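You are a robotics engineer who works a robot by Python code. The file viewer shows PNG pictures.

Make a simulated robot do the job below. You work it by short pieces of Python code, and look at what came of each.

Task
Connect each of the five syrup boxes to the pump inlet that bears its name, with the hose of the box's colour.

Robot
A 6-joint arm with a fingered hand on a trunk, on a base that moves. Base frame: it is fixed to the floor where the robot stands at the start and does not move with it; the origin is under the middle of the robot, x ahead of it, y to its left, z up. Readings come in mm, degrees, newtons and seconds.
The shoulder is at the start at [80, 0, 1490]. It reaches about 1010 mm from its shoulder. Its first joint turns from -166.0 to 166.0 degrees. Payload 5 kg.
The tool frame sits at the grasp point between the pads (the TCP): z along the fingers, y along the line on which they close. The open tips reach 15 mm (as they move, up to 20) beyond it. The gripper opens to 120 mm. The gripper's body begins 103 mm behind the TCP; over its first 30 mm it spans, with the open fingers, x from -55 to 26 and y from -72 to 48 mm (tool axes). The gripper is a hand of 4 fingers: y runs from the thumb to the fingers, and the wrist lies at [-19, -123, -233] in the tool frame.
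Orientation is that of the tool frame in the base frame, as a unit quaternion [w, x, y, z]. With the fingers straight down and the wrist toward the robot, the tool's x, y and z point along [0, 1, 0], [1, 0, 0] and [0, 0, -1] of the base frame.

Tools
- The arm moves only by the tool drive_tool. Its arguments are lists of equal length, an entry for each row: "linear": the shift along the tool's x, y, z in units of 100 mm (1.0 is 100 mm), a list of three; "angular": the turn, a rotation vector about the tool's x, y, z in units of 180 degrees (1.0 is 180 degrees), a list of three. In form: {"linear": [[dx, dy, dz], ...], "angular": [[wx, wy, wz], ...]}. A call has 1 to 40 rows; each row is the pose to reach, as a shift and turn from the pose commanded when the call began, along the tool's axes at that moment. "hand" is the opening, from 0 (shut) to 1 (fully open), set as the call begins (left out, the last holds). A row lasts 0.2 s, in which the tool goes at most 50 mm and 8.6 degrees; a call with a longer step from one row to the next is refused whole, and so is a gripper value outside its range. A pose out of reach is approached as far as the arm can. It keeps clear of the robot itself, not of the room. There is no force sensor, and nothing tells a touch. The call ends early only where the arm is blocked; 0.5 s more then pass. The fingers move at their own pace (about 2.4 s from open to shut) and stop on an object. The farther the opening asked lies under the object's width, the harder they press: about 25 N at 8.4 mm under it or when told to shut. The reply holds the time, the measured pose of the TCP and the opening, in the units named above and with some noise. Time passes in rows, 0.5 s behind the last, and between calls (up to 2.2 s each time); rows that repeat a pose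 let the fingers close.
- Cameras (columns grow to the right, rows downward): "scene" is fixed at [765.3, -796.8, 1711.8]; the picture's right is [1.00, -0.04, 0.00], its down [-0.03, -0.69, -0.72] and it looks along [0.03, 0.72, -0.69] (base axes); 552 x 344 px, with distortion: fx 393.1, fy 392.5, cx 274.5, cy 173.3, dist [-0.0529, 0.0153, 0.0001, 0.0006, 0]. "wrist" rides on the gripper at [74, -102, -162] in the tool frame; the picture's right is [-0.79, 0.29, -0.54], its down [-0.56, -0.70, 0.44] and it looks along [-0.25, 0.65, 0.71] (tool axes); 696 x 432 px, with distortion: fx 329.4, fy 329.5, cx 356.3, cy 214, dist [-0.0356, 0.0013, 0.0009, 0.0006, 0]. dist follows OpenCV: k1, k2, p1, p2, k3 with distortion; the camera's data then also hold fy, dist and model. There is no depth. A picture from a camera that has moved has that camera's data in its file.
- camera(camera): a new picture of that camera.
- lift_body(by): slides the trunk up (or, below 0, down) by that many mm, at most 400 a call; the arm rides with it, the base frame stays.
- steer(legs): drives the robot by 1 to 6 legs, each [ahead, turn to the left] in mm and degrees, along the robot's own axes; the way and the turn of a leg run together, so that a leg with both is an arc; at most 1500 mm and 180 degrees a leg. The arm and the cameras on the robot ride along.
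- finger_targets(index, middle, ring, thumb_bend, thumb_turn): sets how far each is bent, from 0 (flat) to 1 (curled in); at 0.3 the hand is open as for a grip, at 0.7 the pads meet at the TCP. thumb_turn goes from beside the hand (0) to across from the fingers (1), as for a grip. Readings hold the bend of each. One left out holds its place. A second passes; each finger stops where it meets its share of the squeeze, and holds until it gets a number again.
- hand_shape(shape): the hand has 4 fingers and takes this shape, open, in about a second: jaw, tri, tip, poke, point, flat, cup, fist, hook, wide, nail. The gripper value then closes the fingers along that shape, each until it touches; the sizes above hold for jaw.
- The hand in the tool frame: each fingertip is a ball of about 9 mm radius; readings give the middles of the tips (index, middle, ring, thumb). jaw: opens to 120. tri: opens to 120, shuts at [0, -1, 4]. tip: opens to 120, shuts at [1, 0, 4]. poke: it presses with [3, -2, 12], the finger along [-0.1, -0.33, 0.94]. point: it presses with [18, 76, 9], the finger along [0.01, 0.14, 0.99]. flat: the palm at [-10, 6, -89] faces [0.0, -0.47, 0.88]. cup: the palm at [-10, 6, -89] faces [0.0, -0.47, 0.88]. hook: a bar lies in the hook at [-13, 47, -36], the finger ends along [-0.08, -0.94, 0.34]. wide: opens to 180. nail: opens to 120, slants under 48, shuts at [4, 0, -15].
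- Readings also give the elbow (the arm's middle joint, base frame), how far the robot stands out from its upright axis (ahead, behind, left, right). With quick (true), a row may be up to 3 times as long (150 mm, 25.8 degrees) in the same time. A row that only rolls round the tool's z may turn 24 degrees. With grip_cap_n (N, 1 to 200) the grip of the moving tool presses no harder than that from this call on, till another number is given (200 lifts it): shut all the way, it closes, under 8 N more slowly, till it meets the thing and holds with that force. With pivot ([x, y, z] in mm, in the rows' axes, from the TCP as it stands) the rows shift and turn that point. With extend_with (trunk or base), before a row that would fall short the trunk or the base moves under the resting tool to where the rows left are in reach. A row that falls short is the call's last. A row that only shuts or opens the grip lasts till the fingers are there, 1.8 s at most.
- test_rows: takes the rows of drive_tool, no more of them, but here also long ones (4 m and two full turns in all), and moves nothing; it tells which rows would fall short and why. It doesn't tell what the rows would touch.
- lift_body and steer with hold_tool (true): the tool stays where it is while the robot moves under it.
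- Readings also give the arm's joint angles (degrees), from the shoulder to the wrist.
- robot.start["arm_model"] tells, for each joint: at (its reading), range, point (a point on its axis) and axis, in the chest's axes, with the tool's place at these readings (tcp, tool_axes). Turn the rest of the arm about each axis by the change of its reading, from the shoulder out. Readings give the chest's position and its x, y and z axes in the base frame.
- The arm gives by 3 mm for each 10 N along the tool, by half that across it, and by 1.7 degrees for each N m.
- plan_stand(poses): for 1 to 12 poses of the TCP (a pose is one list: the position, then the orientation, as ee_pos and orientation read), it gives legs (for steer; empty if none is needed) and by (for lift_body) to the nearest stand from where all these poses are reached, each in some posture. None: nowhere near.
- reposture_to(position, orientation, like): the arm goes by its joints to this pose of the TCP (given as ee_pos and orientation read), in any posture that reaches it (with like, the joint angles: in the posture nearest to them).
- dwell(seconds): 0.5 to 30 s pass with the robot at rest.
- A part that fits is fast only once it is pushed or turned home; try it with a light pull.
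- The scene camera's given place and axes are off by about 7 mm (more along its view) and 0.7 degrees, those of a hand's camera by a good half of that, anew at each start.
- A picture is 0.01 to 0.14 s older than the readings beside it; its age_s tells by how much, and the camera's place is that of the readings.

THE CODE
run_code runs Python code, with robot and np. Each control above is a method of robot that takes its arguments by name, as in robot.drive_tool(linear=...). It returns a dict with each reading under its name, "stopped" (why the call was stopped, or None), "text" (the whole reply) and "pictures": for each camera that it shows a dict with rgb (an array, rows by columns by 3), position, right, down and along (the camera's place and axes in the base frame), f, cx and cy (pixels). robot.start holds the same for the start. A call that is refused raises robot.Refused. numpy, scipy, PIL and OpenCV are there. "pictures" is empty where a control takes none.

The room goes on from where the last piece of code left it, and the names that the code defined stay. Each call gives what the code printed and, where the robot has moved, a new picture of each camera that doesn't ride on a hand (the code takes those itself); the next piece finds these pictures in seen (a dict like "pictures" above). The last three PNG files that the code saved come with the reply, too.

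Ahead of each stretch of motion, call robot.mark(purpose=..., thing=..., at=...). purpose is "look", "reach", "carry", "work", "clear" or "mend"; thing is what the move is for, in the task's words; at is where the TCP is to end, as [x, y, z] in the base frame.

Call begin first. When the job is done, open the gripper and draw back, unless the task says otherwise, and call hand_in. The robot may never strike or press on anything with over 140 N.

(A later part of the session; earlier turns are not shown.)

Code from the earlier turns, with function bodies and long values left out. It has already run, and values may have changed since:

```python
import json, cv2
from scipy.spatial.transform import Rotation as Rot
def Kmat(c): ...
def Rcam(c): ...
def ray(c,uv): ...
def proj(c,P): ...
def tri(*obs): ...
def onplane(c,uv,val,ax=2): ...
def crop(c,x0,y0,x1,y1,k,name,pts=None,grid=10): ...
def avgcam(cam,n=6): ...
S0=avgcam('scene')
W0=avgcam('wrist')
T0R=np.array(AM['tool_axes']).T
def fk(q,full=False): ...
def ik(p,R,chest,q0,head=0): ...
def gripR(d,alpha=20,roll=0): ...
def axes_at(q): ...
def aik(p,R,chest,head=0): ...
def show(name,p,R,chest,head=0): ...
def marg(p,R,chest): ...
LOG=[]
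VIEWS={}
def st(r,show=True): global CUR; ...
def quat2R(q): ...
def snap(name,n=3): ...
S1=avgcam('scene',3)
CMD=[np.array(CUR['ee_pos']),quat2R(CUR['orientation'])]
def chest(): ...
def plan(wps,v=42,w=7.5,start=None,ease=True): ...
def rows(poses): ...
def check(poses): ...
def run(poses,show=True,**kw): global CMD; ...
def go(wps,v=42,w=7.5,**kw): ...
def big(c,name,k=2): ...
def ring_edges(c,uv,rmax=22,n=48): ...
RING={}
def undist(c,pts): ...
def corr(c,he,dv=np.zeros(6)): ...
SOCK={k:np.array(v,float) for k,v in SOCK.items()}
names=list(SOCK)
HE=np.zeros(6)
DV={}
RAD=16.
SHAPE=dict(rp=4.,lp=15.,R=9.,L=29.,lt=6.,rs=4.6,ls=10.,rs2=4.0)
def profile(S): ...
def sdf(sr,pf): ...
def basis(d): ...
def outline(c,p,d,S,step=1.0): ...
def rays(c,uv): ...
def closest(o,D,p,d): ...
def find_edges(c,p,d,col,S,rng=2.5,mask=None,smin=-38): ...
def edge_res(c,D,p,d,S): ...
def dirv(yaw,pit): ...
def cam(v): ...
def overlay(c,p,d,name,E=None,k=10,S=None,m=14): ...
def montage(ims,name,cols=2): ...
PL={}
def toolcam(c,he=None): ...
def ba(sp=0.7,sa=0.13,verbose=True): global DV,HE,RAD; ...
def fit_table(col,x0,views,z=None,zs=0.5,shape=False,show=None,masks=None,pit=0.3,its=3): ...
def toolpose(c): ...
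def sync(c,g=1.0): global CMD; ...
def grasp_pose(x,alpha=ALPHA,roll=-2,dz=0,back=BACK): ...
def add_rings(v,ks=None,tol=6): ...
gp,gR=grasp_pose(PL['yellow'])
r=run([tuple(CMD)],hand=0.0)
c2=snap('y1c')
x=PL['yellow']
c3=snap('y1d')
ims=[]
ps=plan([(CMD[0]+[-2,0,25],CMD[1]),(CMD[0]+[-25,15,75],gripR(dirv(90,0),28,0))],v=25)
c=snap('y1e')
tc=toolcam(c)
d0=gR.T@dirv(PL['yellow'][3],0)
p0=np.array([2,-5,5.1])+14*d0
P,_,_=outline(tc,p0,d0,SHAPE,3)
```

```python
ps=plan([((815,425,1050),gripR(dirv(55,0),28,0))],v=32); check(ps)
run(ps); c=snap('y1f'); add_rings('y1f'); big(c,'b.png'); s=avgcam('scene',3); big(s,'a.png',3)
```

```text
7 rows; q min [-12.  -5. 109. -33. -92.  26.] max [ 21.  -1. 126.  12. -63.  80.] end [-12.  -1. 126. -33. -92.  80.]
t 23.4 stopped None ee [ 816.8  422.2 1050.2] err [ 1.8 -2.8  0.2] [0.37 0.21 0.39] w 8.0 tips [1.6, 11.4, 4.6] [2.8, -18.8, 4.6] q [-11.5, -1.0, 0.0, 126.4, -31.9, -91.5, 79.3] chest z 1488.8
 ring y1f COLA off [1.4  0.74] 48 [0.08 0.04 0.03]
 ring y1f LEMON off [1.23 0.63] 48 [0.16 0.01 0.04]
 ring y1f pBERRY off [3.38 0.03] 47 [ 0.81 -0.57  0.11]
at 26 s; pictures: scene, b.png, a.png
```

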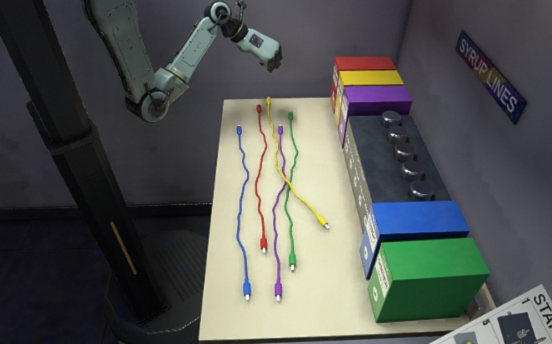

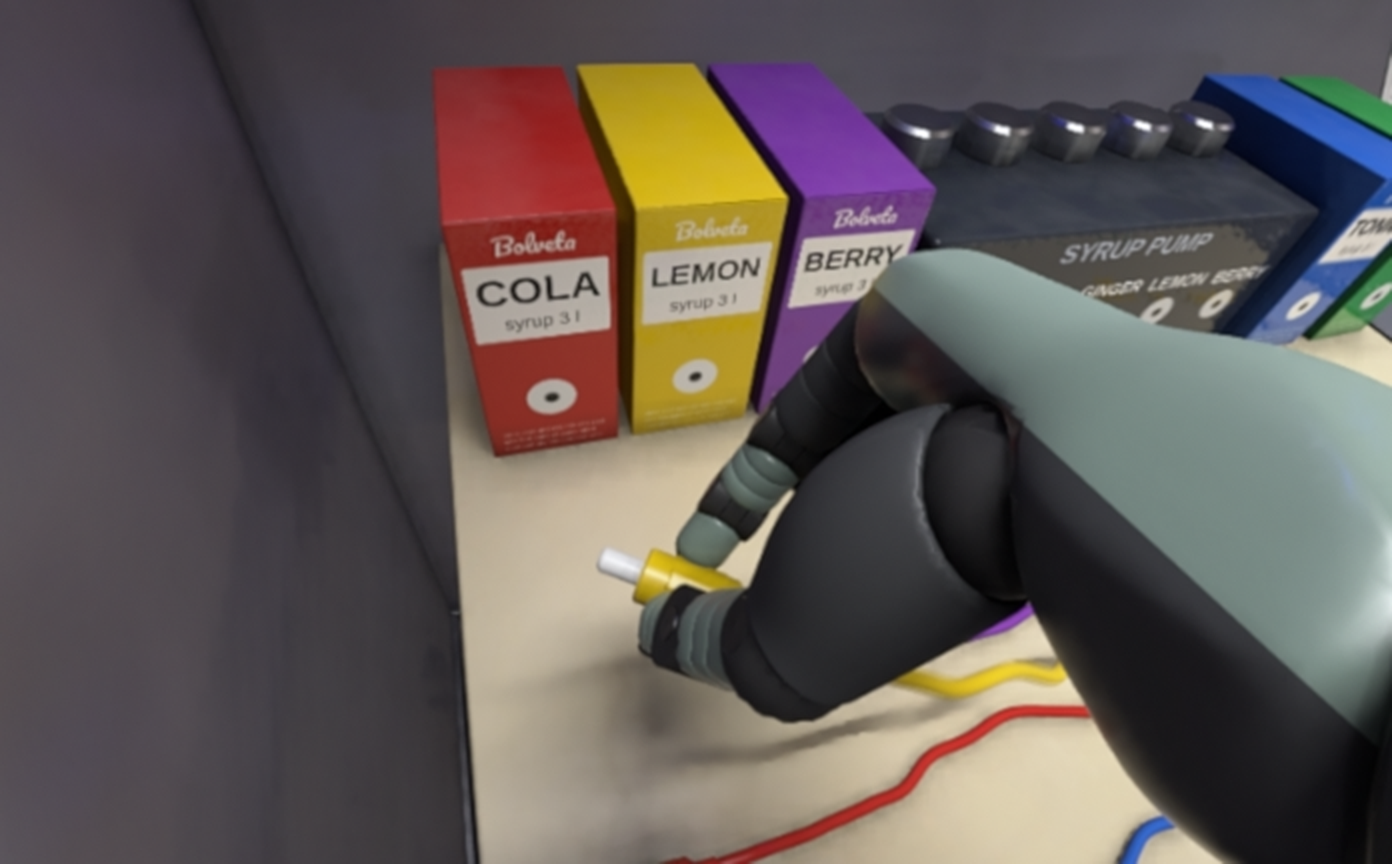

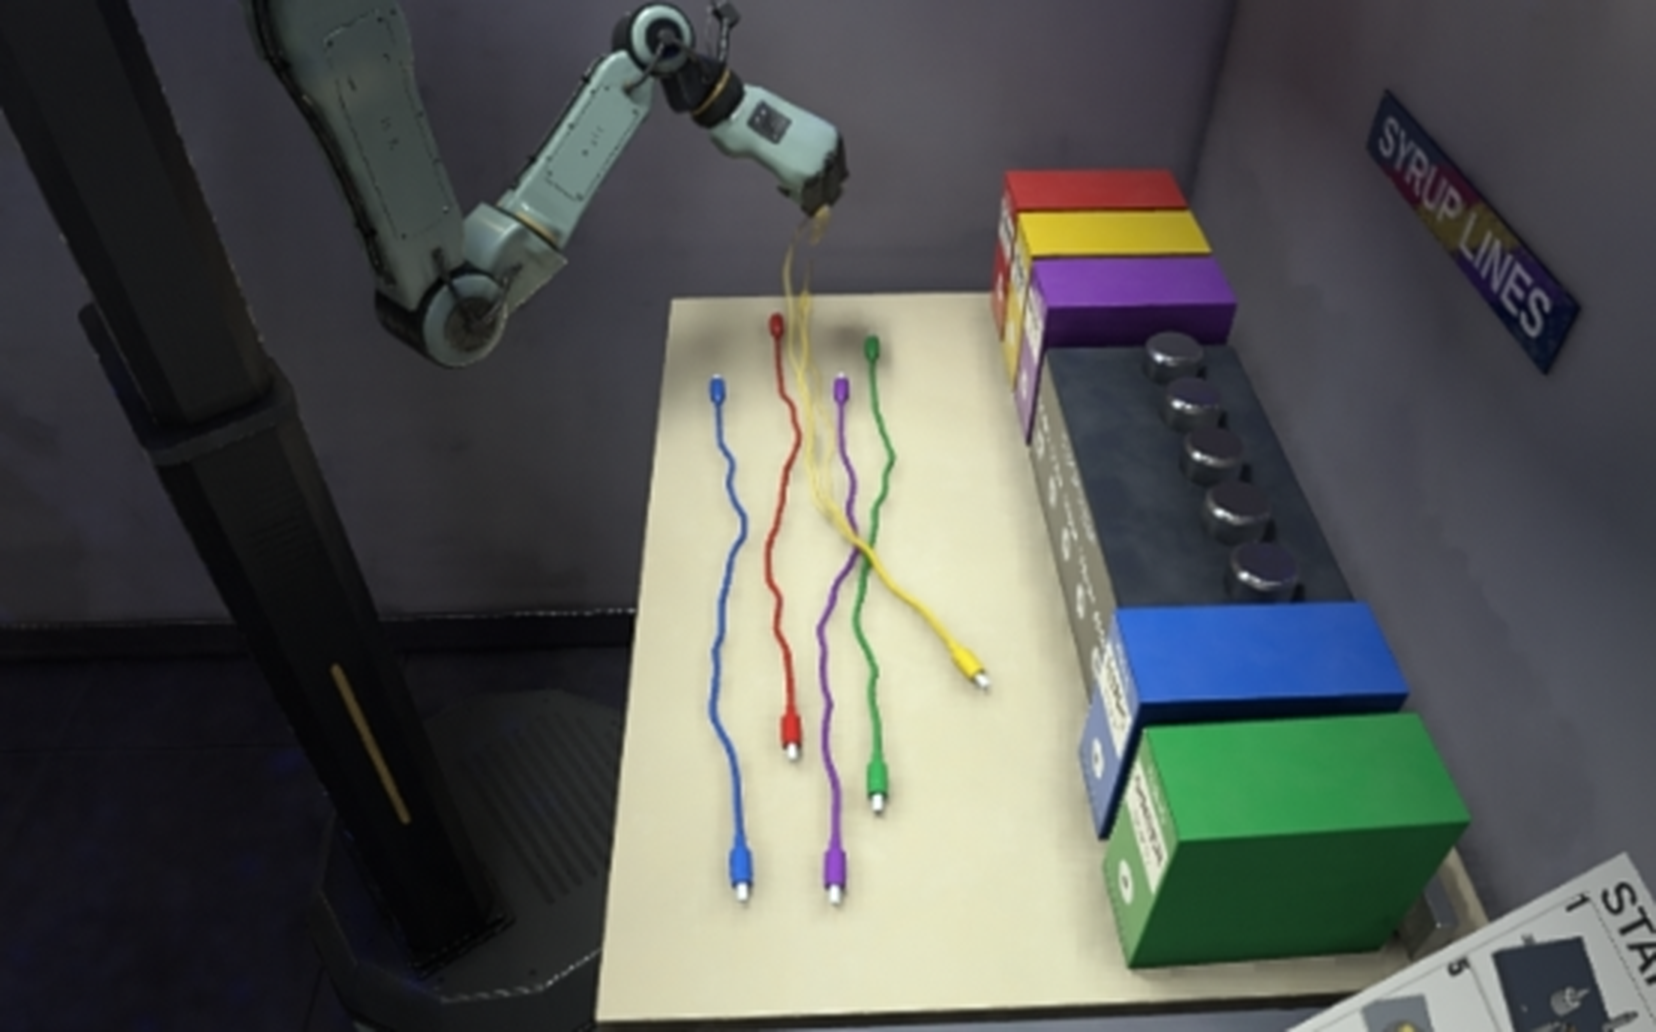

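```python
c=snap('y1g'); big(c,'a.png'); s=avgcam('scene',4); crop(s,225,20,325,150,9,'b.png')
montage([crop(VIEWS[v],290,235,400,345,7,None) for v in('y1c','y1e','y1f','y1g')],'c.png')
for l in LOG[-5:]: print(l['time'],l['gripper_width'],l['bend'],l['fingertips'])
```

```text
16.6 37.8 [0.57, 0.93, 0.95, 0.58, 1.0] [[0.0, 28.2, 4.4], [-11.1, -3.5, -54.5], [-32.9, -7.3, -64.7], [-0.2, -28.8, 2.4]]
17.9 38.9 [0.57, 0.93, 0.95, 0.56, 1.0] [[0.0, 28.2, 4.4], [-11.1, -3.5, -54.5], [-32.9, -7.3, -64.7], [0.5, -30.8, 2.8]]
19.6 10.3 [0.68, 0.94, 0.97, 0.64, 1.0] [[1.7, 9.6, 5.3], [-10.2, -5.0, -58.1], [-33.4, -8.1, -67.9], [2.2, -19.6, 5.0]]
21.1 7.6 [0.68, 1.0, 1.0, 0.65, 1.0] [[4.3, 10.4, 5.1], [-11.7, -2.3, -70.7], [-33.3, -4.9, -77.6], [1.0, -18.1, 4.3]]
23.4 8.0 [0.68, 1.0, 1.0, 0.65, 1.0] [[1.6, 11.4, 4.6], [-11.1, -2.0, -70.3], [-33.3, -4.9, -77.6], [2.8, -18.8, 4.6]]
at 26 s; pictures: a.png, b.png, c.png
```

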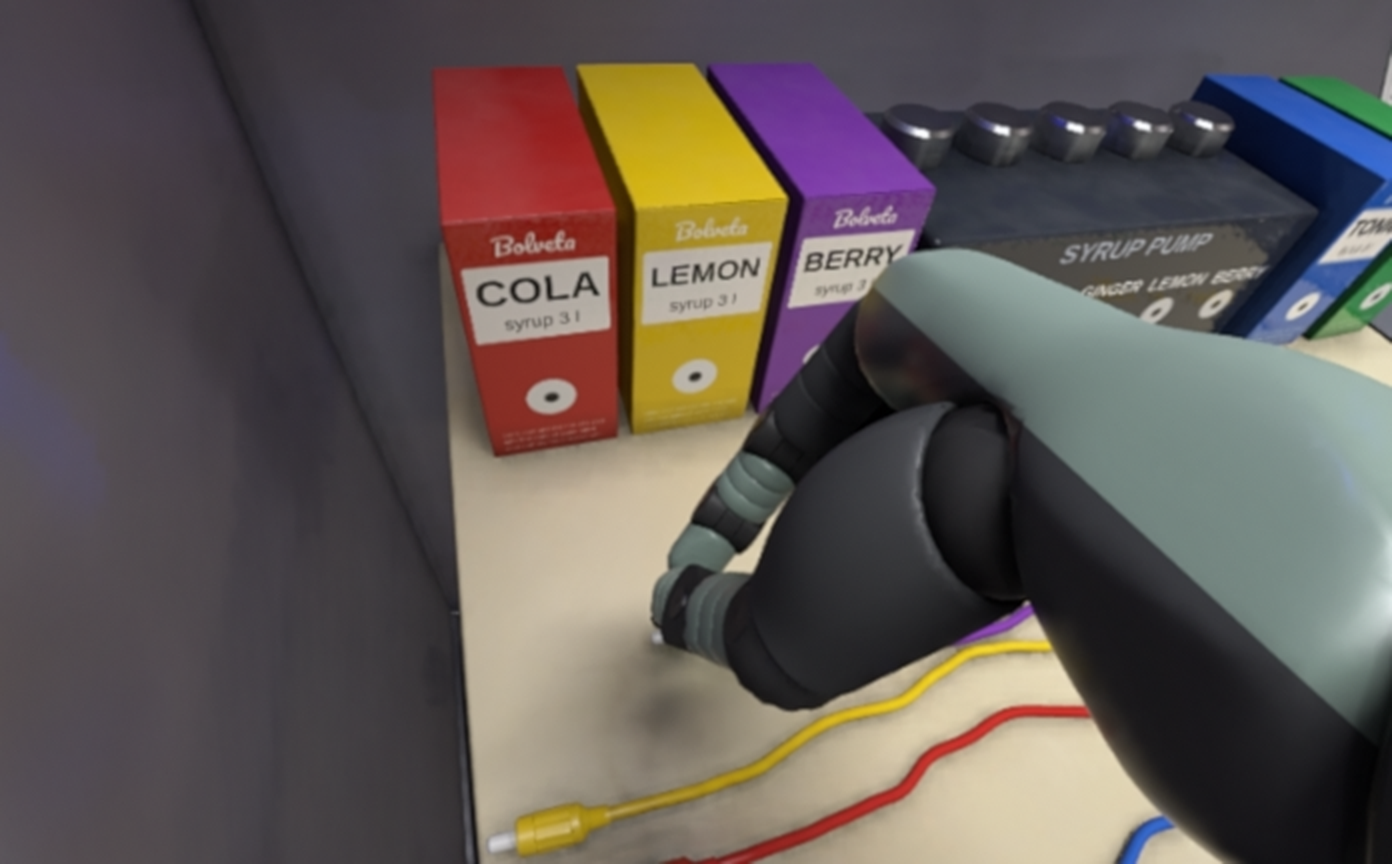

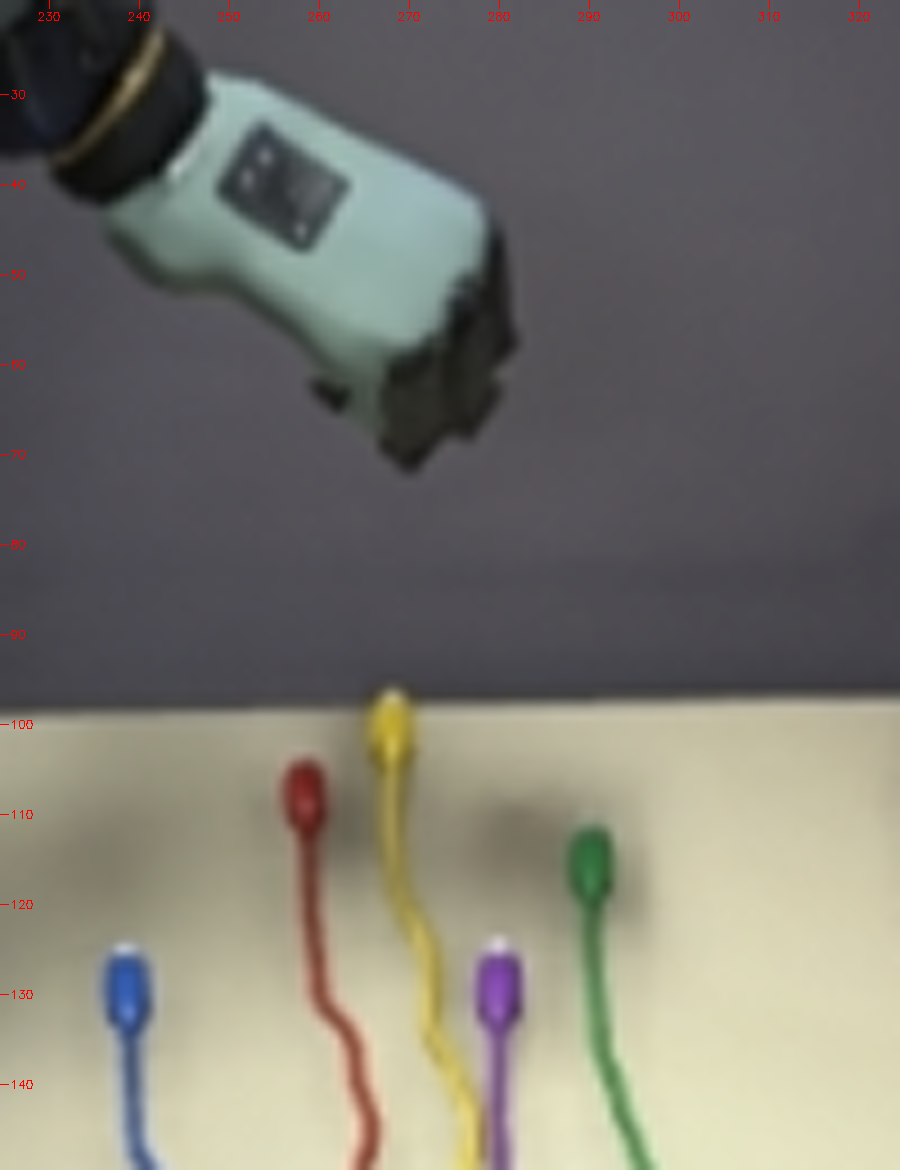

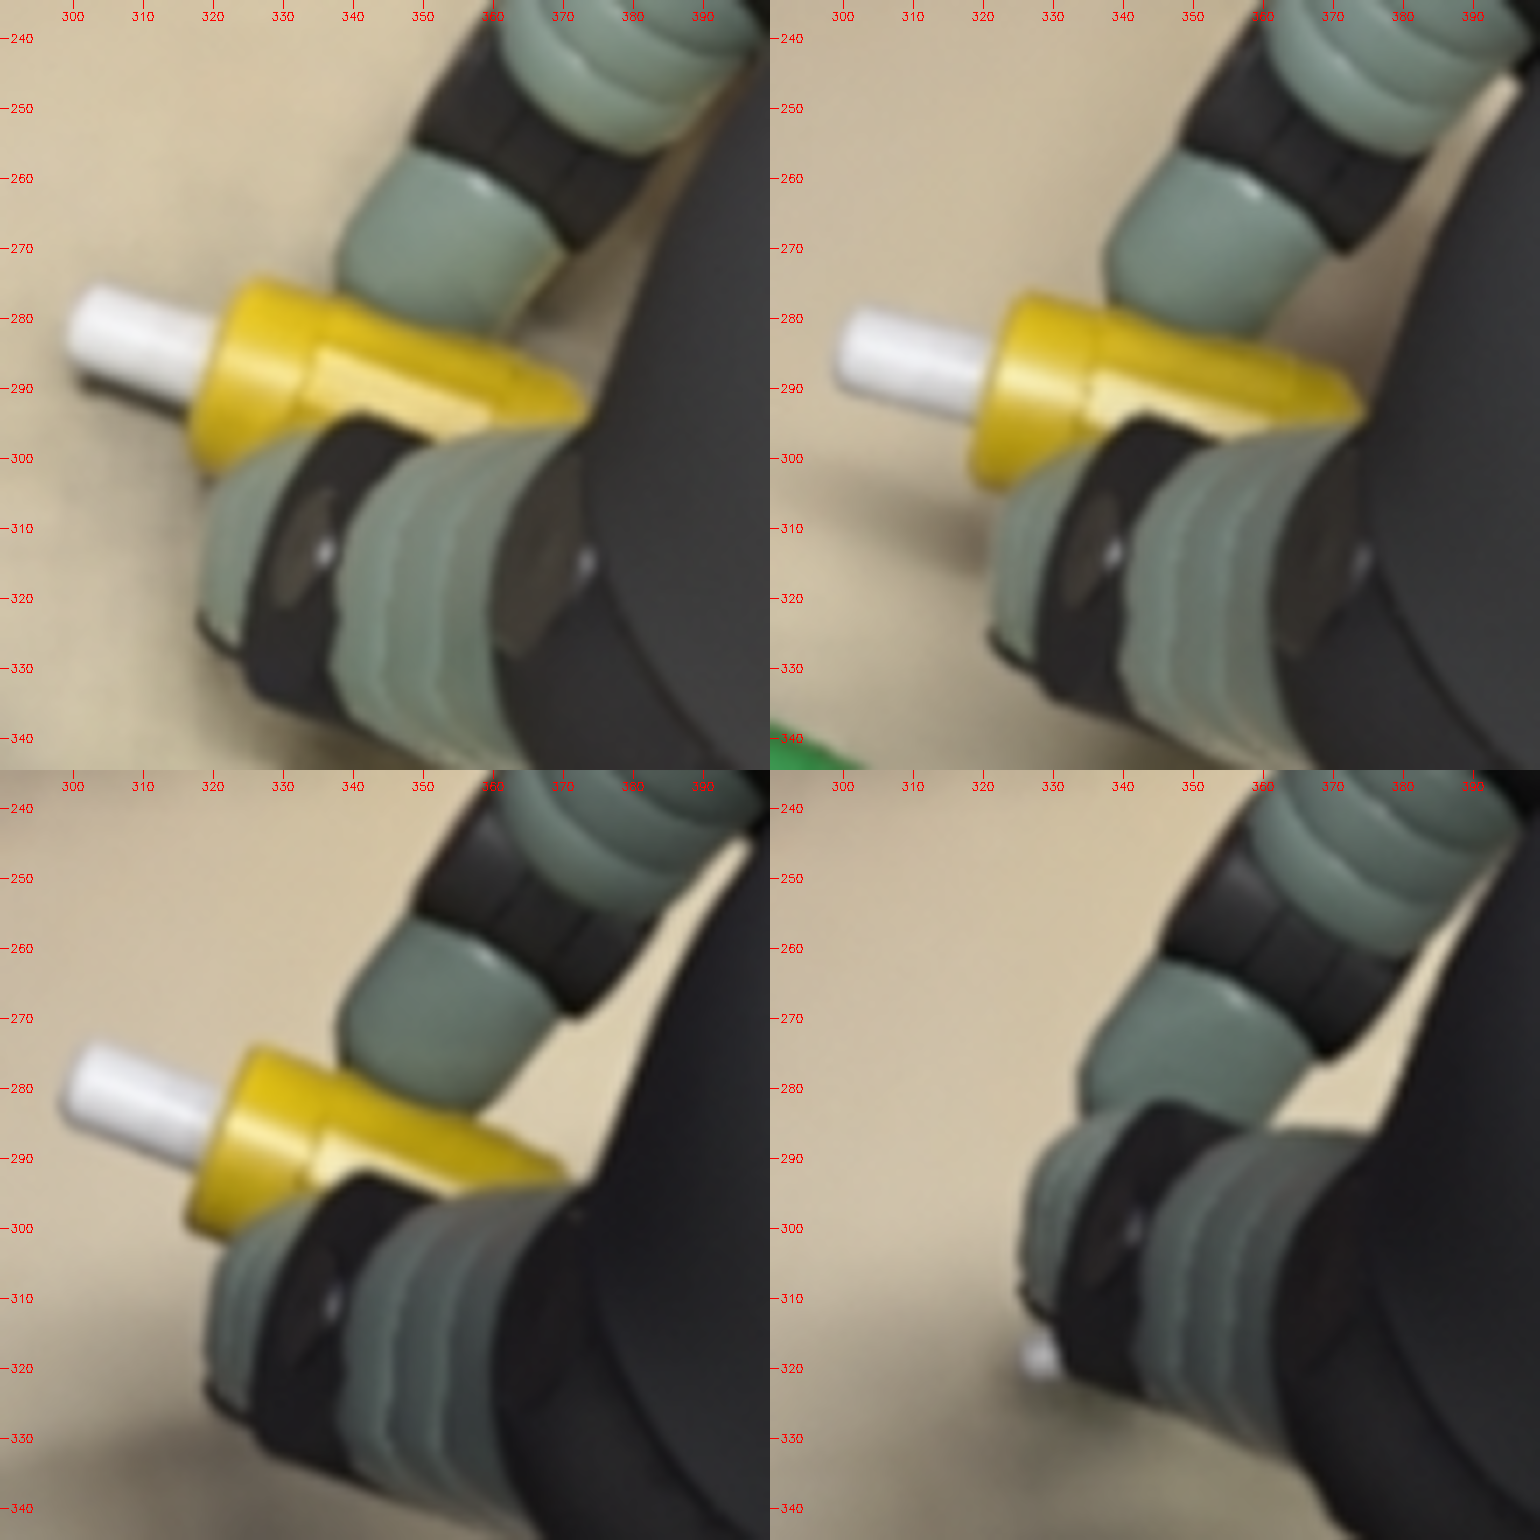

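```python
RING.pop(('y1f','pBERRY'),None)
for v in ('y1b','y1c','y1g'): add_rings(v,['COLA','LEMON'])
for v in ('y1f','y1g'): p,R=toolpose(VIEWS[v]); print(v,p-CMD[0],np.degrees(Rot.from_matrix(R@CMD[1].T).as_rotvec()))
ba(sp=0.9,sa=0.2,verbose=2)
PL['yellow']=fit_table('yellow',PL['yellow'],['w3','w4','y1a','y1b'],pit=0.05)
for c in ('purple','green'): PL[c]=fit_table(c,PL[c],['w3','w4']+(['y1a','y1b','y1e'] if c=='green' else []),pit=0.05)
x=PL['yellow']
for v in ('y1b','y1c'):
    c=cam(v); tc=toolcam(c); M=Rcam(tc).T@Rcam(c); f=lambda P:tc['position']+M@(P-c['position'])
    print(v,'plug mid in tool',f(x[:3]-16*dirv(*x[3:])),'dir',M@dirv(*x[3:]),'up',M@[0,0,1],'tips',VIEWS[v]['r']['fingertips'][0],VIEWS[v]['r']['fingertips'][3])
montage([crop(S0,170,260,210,325,14,None,grid=0),crop(S1,170,250,210,315,14,None,grid=0),crop(W0,280,370,350,432,10,None,grid=0),crop(W0,345,170,420,245,10,None,grid=0)],'a.png')
```

```text
ring y1b COLA off [1.2  2.87] 48 [-0.36 -0.18  0.05]
 ring y1b LEMON off [1.12 3.21] 48 [-0.36 -0.09  0.05]
 ring y1c COLA off [-0.78  1.47] 48 [-0.4   0.06  0.07]
 ring y1c LEMON off [-0.89  1.76] 48 [-0.43 -0.04  0.05]
 ring y1g COLA off [1.36 0.78] 48 [0.05 0.12 0.04]
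 ring y1g LEMON off [1.2  0.67] 48 [ 0.18 -0.01  0.05]
y1f [-0.26 -0.47  0.2 ] [0.18 0.23 0.22]
y1g [-0.19 -0.5   0.16] [0.15 0.25 0.21]
cost 26.3 n 481 HE [ 2.71 -0.42 -0.39  0.61  0.13  0.32] sd [0.82 0.86 2.19 0.13 0.14 0.11] rad 16.34
COLA     [1042.2   447.29  902.04] -0.6 sd [1.56 0.87 2.11 0.24]
LEMON    [1040.44  346.96  902.21] -0.7 sd [1.54 0.85 2.12 0.3 ]
BERRY    [1038.94  247.05  902.26] -0.3 sd [1.79 1.01 2.24 0.61]
pTONIC   [1037.56  142.    902.15] -0.9 sd [1.67 0.85 2.15 0.15]
pCOLA    [1036.46   66.9   902.16] -0.9 sd [1.69 0.85 2.15 0.15]
pGINGER  [1035.34   -8.19  902.16] -0.9 sd [1.73 0.88 2.15 0.15]
pLEMON   [1034.22  -83.31  902.16] -0.9 sd [1.79 0.92 2.15 0.15]
pBERRY   [1033.08 -158.42  902.16] -0.9 sd [1.86 0.99 2.16 0.15]
TONIC    [1012.24 -257.08  902.7 ] 0.7 sd [2.14 1.07 2.27 0.91]
GINGER   [1010.59 -369.1   902.33] 1.1 sd [2.27 1.14 2.25 1.05]
w3 [-0.17  0.02 -0.35  0.06 -0.15 -0.  ]
w4 [ 0.28  0.29 -0.12 -0.01  0.06  0.03]
y1a [-0.45  0.09  0.72 -0.12 -0.03 -0.04]
y1b [-0.31 -0.91 -0.38  0.12 -0.07 -0.06]
y1c [ 0.42 -0.38 -0.62 -0.01  0.1  -0.  ]
y1e [ 0.12  0.04 -0.17 -0.02 -0.   -0.02]
y1f [-0.14  0.08  0.15  0.05 -0.09  0.07]
y1g [-0.14  0.08  0.26  0.06 -0.09  0.06]
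yellow [924.65 350.75 856.74  93.76  -0.02] rms px 0.5 [97, 120, 129, 176]
purple [835.53 321.43 856.01  86.    -0.01] rms px 0.39 [107, 144]
green [878.74 403.3  857.42  85.74  -0.03] rms px 0.37 [55, 122, 169, 183, 145]
y1b plug mid in tool [-0.44 -2.71 10.29] dir [0.88 0.   0.47] up [ 0.47  0.02 -0.88] tips [0.0, 28.2, 4.4] [0.5, -30.8, 2.8]
y1c plug mid in tool [-1.78 -1.07  8.91] dir [0.88 0.   0.47] up [ 0.47  0.03 -0.88] tips [1.7, 9.6, 5.3] [2.2, -19.6, 5.0]
at 26 s; pictures: a.png
```

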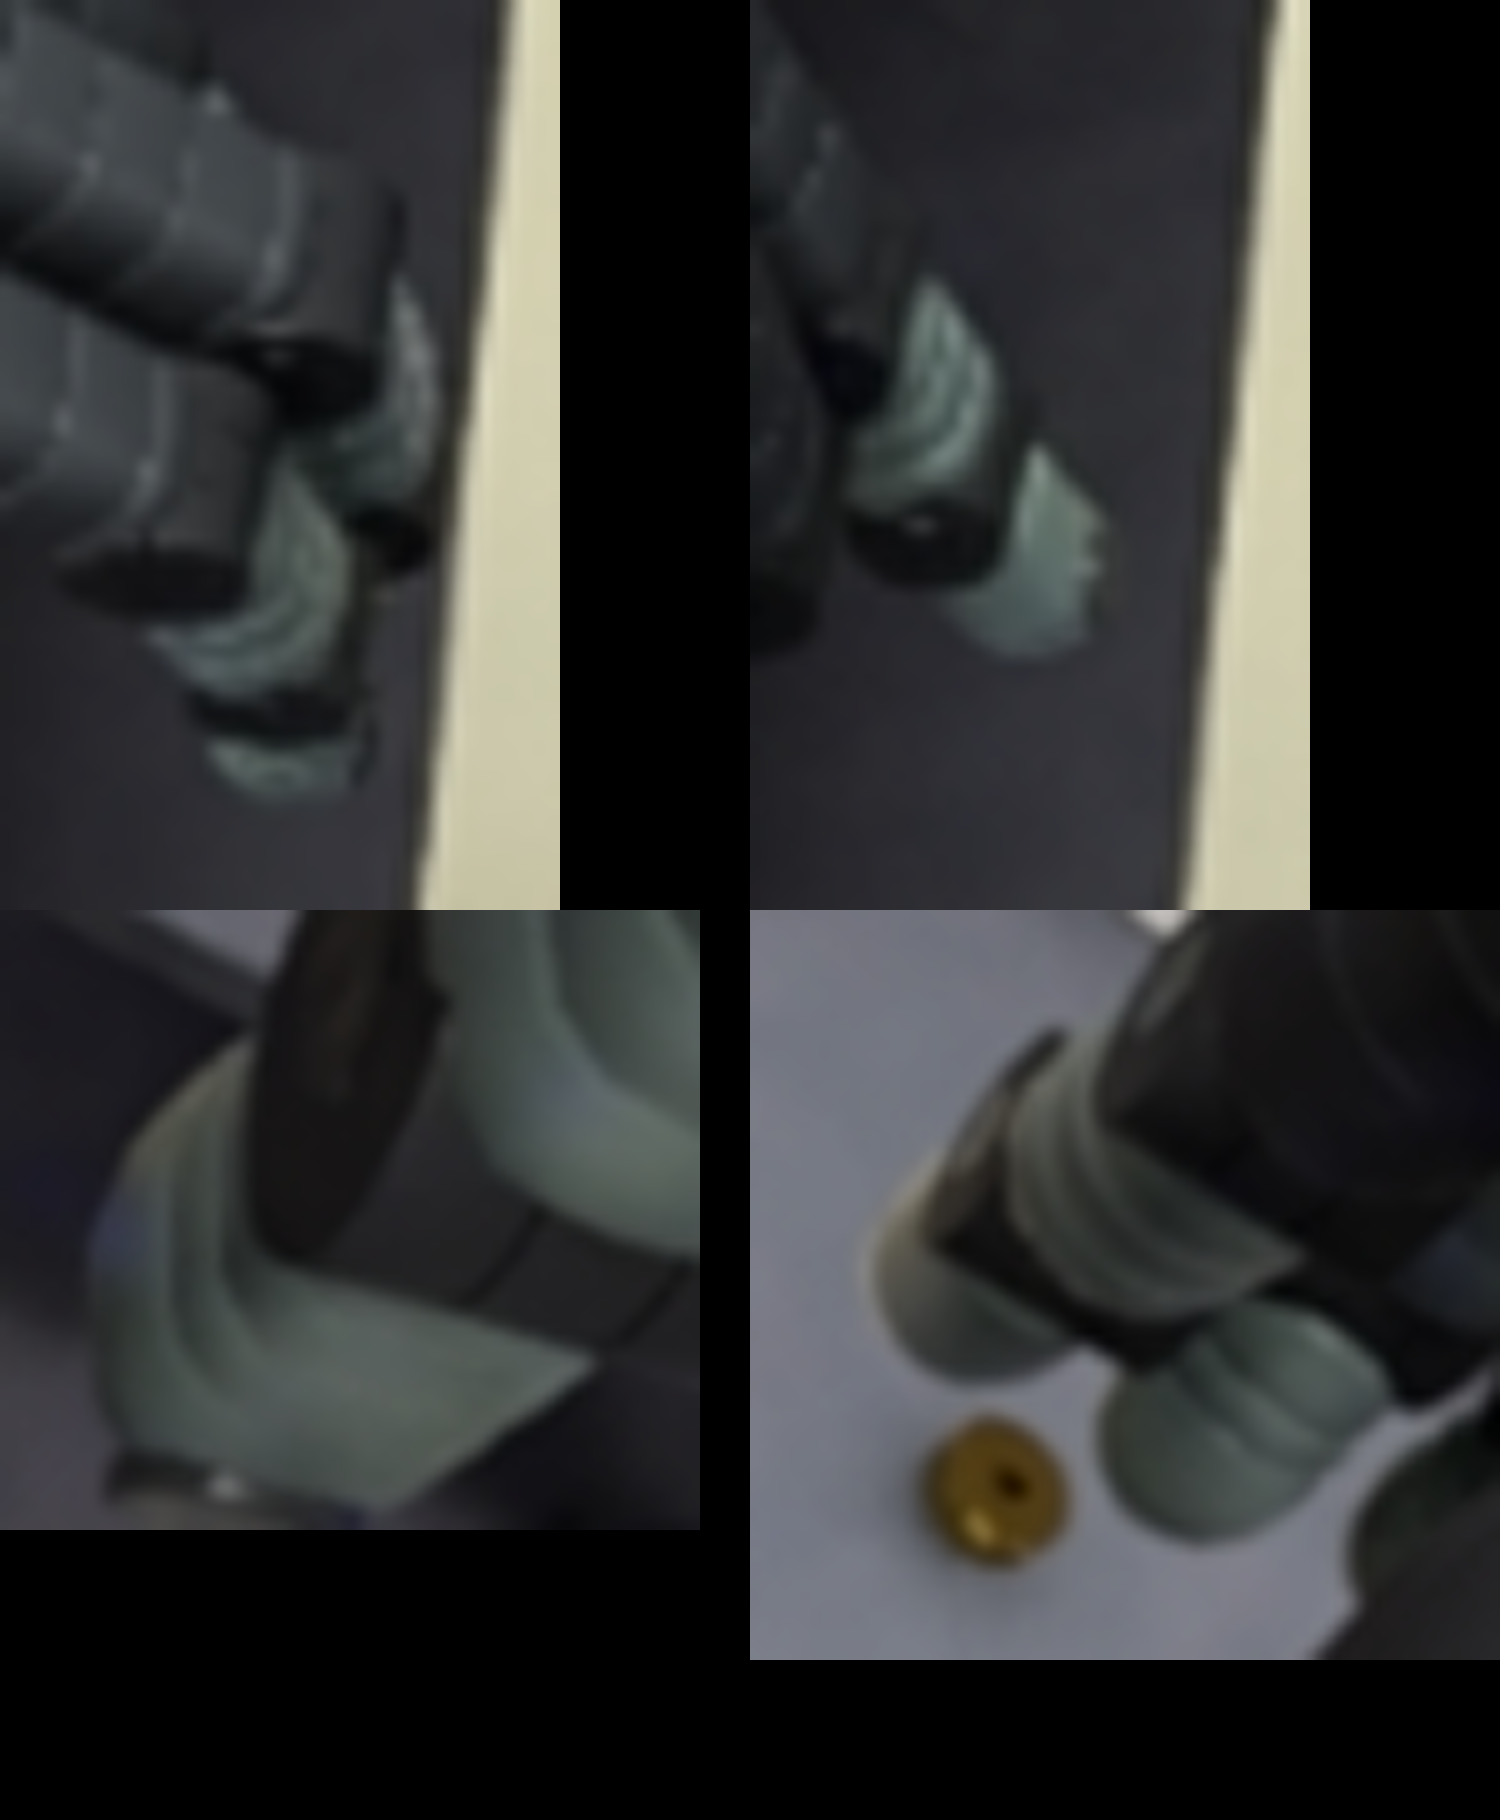

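```python
ZP=856.7
def init_from_px(c,tip,back,z=None):
    A=onplane(c,tip,z or ZP); B=onplane(c,back,z or ZP); d=(A-B)/np.linalg.norm(A-B); return np.r_[A-14*d,np.degrees(np.arctan2(d[1],d[0])),0]
SHAPE.update(rp=3.4,lp=14.3)
PL['yellow']=fit_table('yellow',init_from_px(cam('y1g'),(245,422),(303,407)),['y1g'],z=ZP,zs=0.2,pit=0.05)
PL['red']=None
print('table edge',onplane(cam('y1g'),(239,420),848),'red tip',onplane(cam('y1g'),(334,431),ZP))
sync(VIEWS['y1g'])
gp,gR=grasp_pose(PL['yellow'],alpha=14,roll=0)
robot.mark(purpose='mend',thing='yellow hose, fallen far plug',at=gp.round().tolist())
r=st(robot.hand_shape(shape='nail')); print(r['bend'])
ps=plan([(gp+[0,-6,38],gR)],v=35); check(ps)
r=run(ps,hand=0.26); print(r['fingertips'],r['bend']); c=snap('y2a'); add_rings('y2a'); big(c,'a.png'); crop(c,280,215,420,365,8,'b.png')
```

```text
yellow [799.72 505.46 856.7   87.21  -0.  ] rms px 0.31 [126]
table edge [805.57 525.25 848.  ] red tip [768.82 439.78 856.7 ]
sync [-0.19 -0.5   0.16] [0.15 0.25 0.21]
{'stopped': None, 'time': 27.0, 'ee_pos': [816.8, 422.3, 1050.2], 'orientation': [-0.115, 0.86, 0.449, 0.213], 'gripper_width': 113.6, 'fingertips': [[0.4, 62.8, 5.2], [-10.9, -4.3, -56.4], [-33.0, -8.8, -64.3], [0.4, -67.0, 3.2]], 'joint angles': [-11.5, -1.0, 0.0, 126.3, -31.8, -91.6, 79.2], 'robot x, y, heading': [346.2, 104.9, 34.2], 'chest position': [346.9, 106.8, 1488.8]}
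[0.32, 0.93, 0.95, 0.32, 0.98]
6 rows; q min [-12.  -3. 105. -31. -89.  54.] max [-11.  -1. 124. -20. -69.  77.] end [-11.  -1. 105. -20. -69.  54.]
t 28.9 stopped None ee [799.3 484.  896.4] err [ 0.42  1.6  -2.67] [-0.19 -0.15  0.08] w 37.0 tips [3.7, 25.6, -15.2] [2.0, -29.1, -16.6] q [-11.3, -1.4, 0.0, 104.1, -20.3, -68.8, 54.3] chest z 1488.8
[[3.7, 25.6, -15.2], [-10.9, -4.3, -56.4], [-33.0, -8.8, -64.3], [2.0, -29.1, -16.6]] [0.7, 0.93, 0.95, 0.47, 1.0]
 ring y2a COLA off [ 1.77 -2.25] 48 [0.21 0.17 0.05]
at 29 s; pictures: scene, a.png, b.png
```

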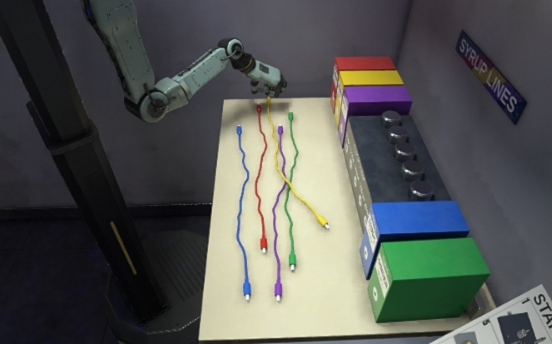

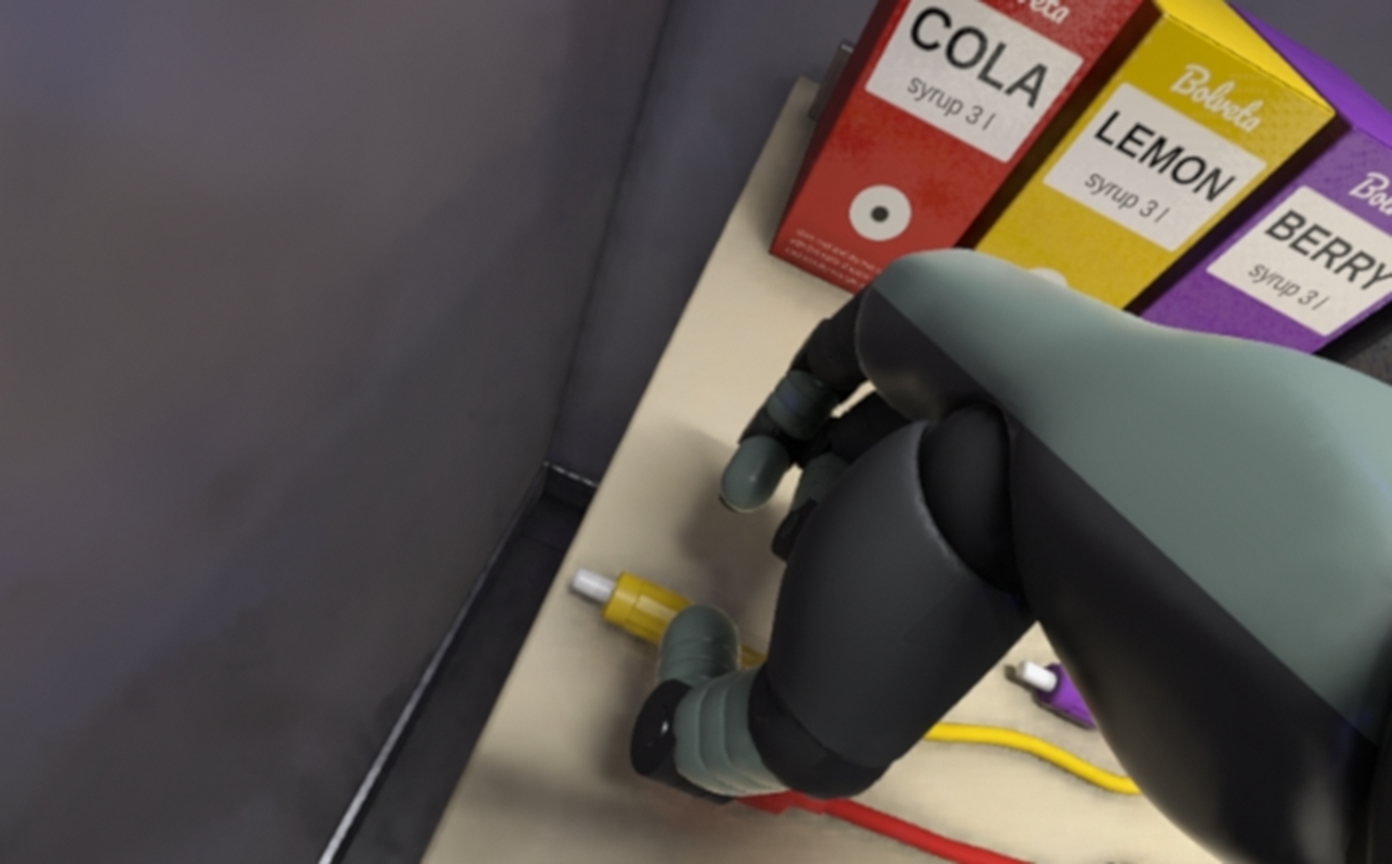

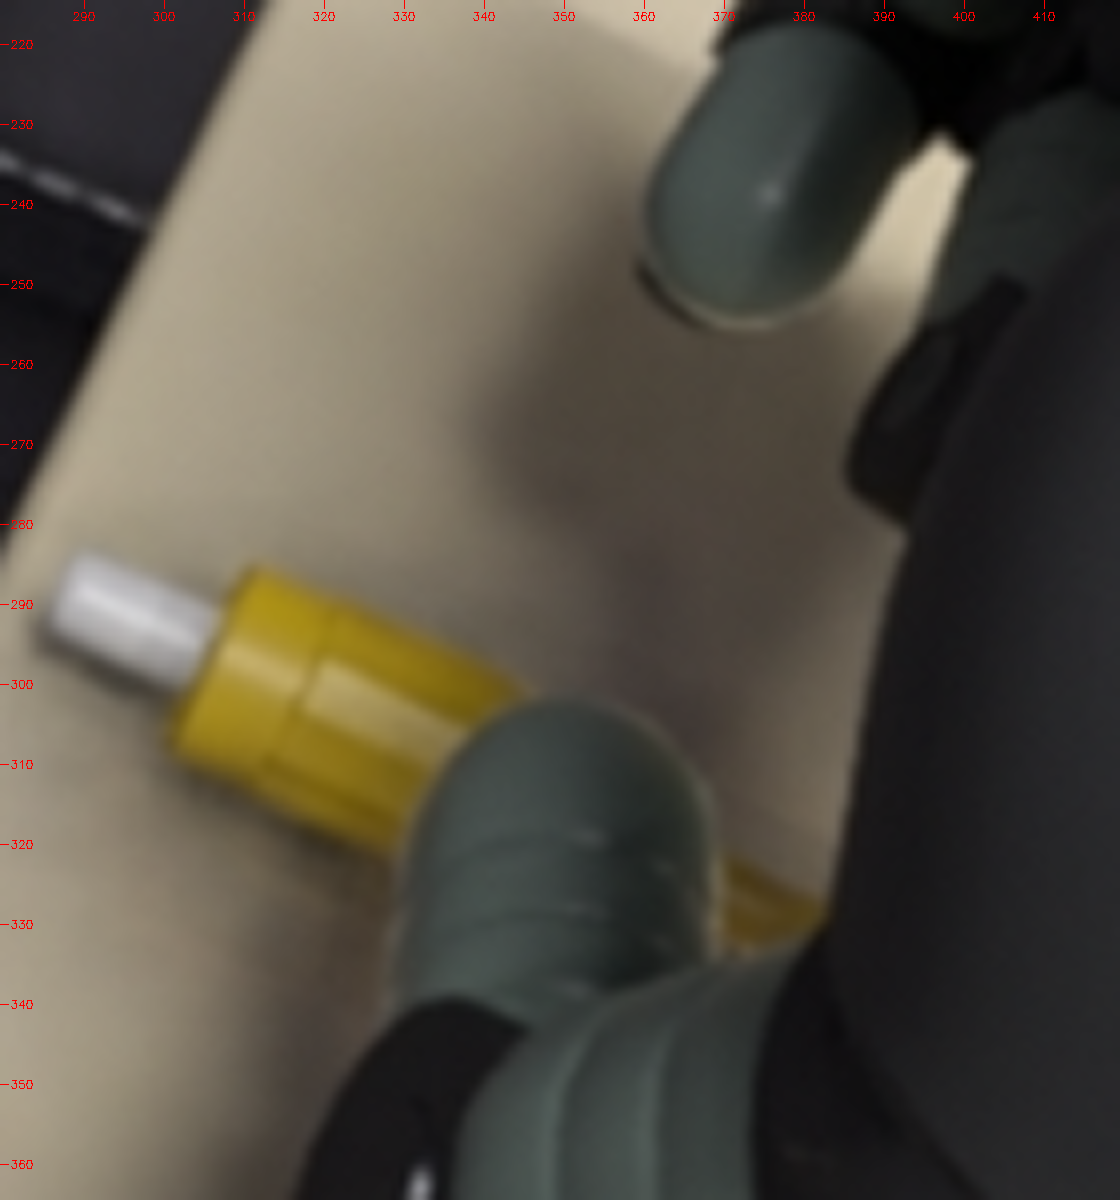

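```python
ee0=np.array([576.2,-487.4,1167.3])
def intool(uv,xt):
    P=onplane(S0,uv,ee0[1]+xt,1); return T0R.T@(P-ee0)
for k,uv,xt in (('ring tip',(189.5,310.5),-36),('ring MCP',(153,282),-46),('ring PIP side',(182,301),-46),('ring DIP side',(190,311),-45),('thumb tip',(103.5,294),1),('S1 index tip',(191,291),0),('S1 idx DIP side',(183,288.5),-9),('S1 ring PIP side',(156,305.5),-45),('S1 mid PIP side',(170.5,293.5),-22),('S1 ring DIP',(144,297),-35)): print(k,intool(uv,xt))
ba(sp=0.9,sa=0.2,verbose=0); print(HE,DV['y2a'])
m=np.zeros((432,696),bool); m[297:,327:]=True
PL['yellow']=fit_table('yellow',PL['yellow'],['y1g','y2a'],z=ZP,zs=0.5,pit=0.05,masks={'y2a':m},show='a.png')
print('red',onplane(cam('y2a'),(372,399),ZP),onplane(cam('y2a'),(410,402),ZP))
crop(S1,130,255,205,320,14,'b.png',grid=5)
```

```text
ring tip [-36.    78.61 -13.17]
ring MCP [ -46.03   48.97 -110.01]
ring PIP side [-46.02  76.82 -59.9 ]
ring DIP side [-45.01  82.71 -29.15]
thumb tip [  1.   -58.46  -2.26]
S1 index tip [-0.   75.83 -5.  ]
S1 idx DIP side [ -9.01  68.63 -28.55]
S1 ring PIP side [-45.01  39.29 -47.99]
S1 mid PIP side [-22.01  54.02 -38.29]
S1 ring DIP [-35.02  22.48 -54.01]
[ 2.81 -0.59 -0.47  0.58  0.08  0.34] [-0.37  0.48  0.38 -0.21 -0.16 -0.01]
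yellow [799.24 505.28 860.45  87.03   0.  ] rms px 0.45 [125, 110]
red [754.04 443.41 856.7 ] [760.26 417.69 856.7 ]
at 29 s; pictures: a.png, b.png
```

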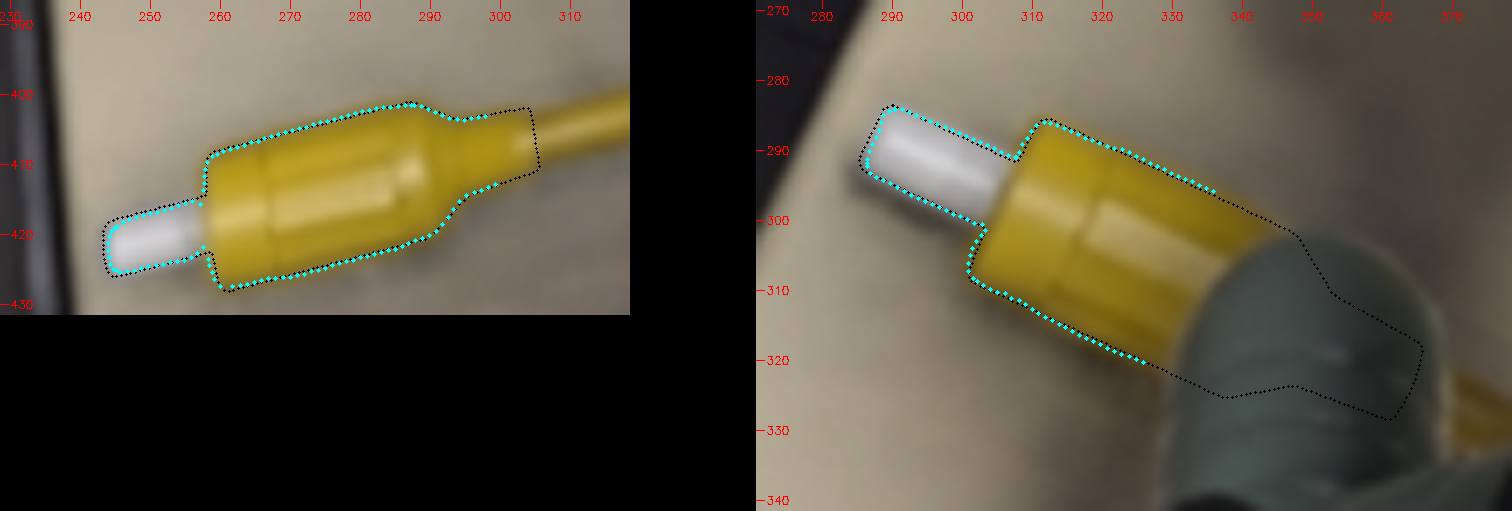

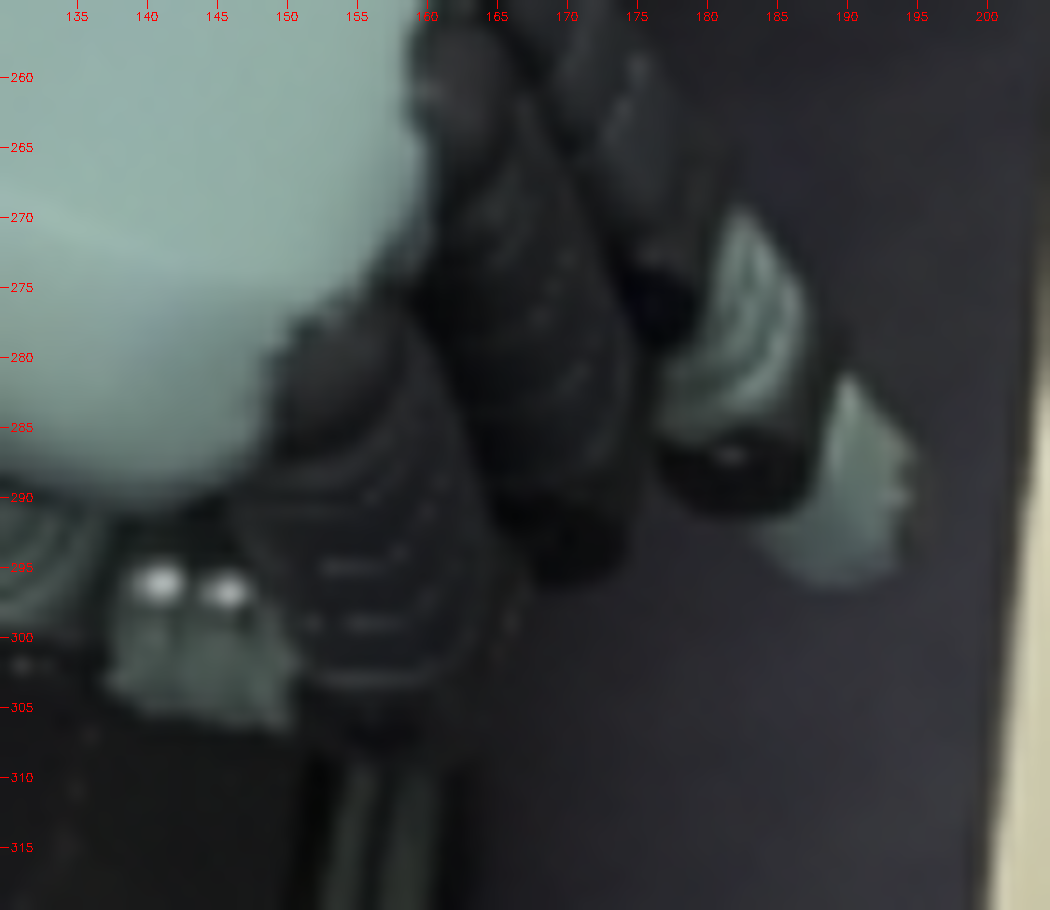

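```python
PL['yellow']=fit_table('yellow',PL['yellow'],['y2a'],z=857.5,zs=0.01,pit=0.05,masks={'y2a':m})
def meas(c):
    "mean of the two pose readings"
    p,R=toolpose(c); R2=quat2R(c['q']); return (p+c['ee'])/2,Rot.from_matrix([R,R2]).mean().as_matrix()
def sync(c,g=0.7,quiet=False):
    global CMD
    p,R=meas(c); e=p-CMD[0]; ea=Rot.from_matrix(R@CMD[1].T).as_rotvec()
    CMD=[CMD[0]+g*e,Rot.from_rotvec(g*ea).as_matrix()@CMD[1]]
    if not quiet: print('sync',e,np.degrees(ea))
sync(VIEWS['y2a'])
PINCH=np.array([3,-1.7,-15.8])
gp,gR=grasp_pose(PL['yellow'],alpha=14,roll=-1,back=17,dz=-0.5); print(gp)
r=go([(gp+[0,0,12],gR),(gp,gR)],v=18); print(r['fingertips']); c=snap('y2b'); print(meas(c)[0]-gp)
crop(c,290,215,420,365,8,'a.png')
```

```text
yellow [800.64 505.08 857.5   86.97   0.  ] rms px 0.35 [108]
sync [ 0.98  1.11 -1.3 ] [-0.22 -0.23  0.07]
[801.77 488.91 840.98]
t 30.4 stopped None ee [803.3 488.6 844.4] err [ 1.53 -0.31  3.42] [ 0.42  0.33 -0.23] w 31.9 tips [4.1, 24.4, -14.0] [3.1, -25.9, -17.1] q [-11.4, -0.8, 0.0, 94.0, -22.3, -59.6, 59.1] chest z 1489.2
[[4.1, 24.4, -14.0], [-11.8, -4.2, -54.9], [-31.8, -7.9, -65.1], [3.1, -25.9, -17.1]]
[ 1.85 -0.26  3.03]
at 30 s; pictures: scene, a.png
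```

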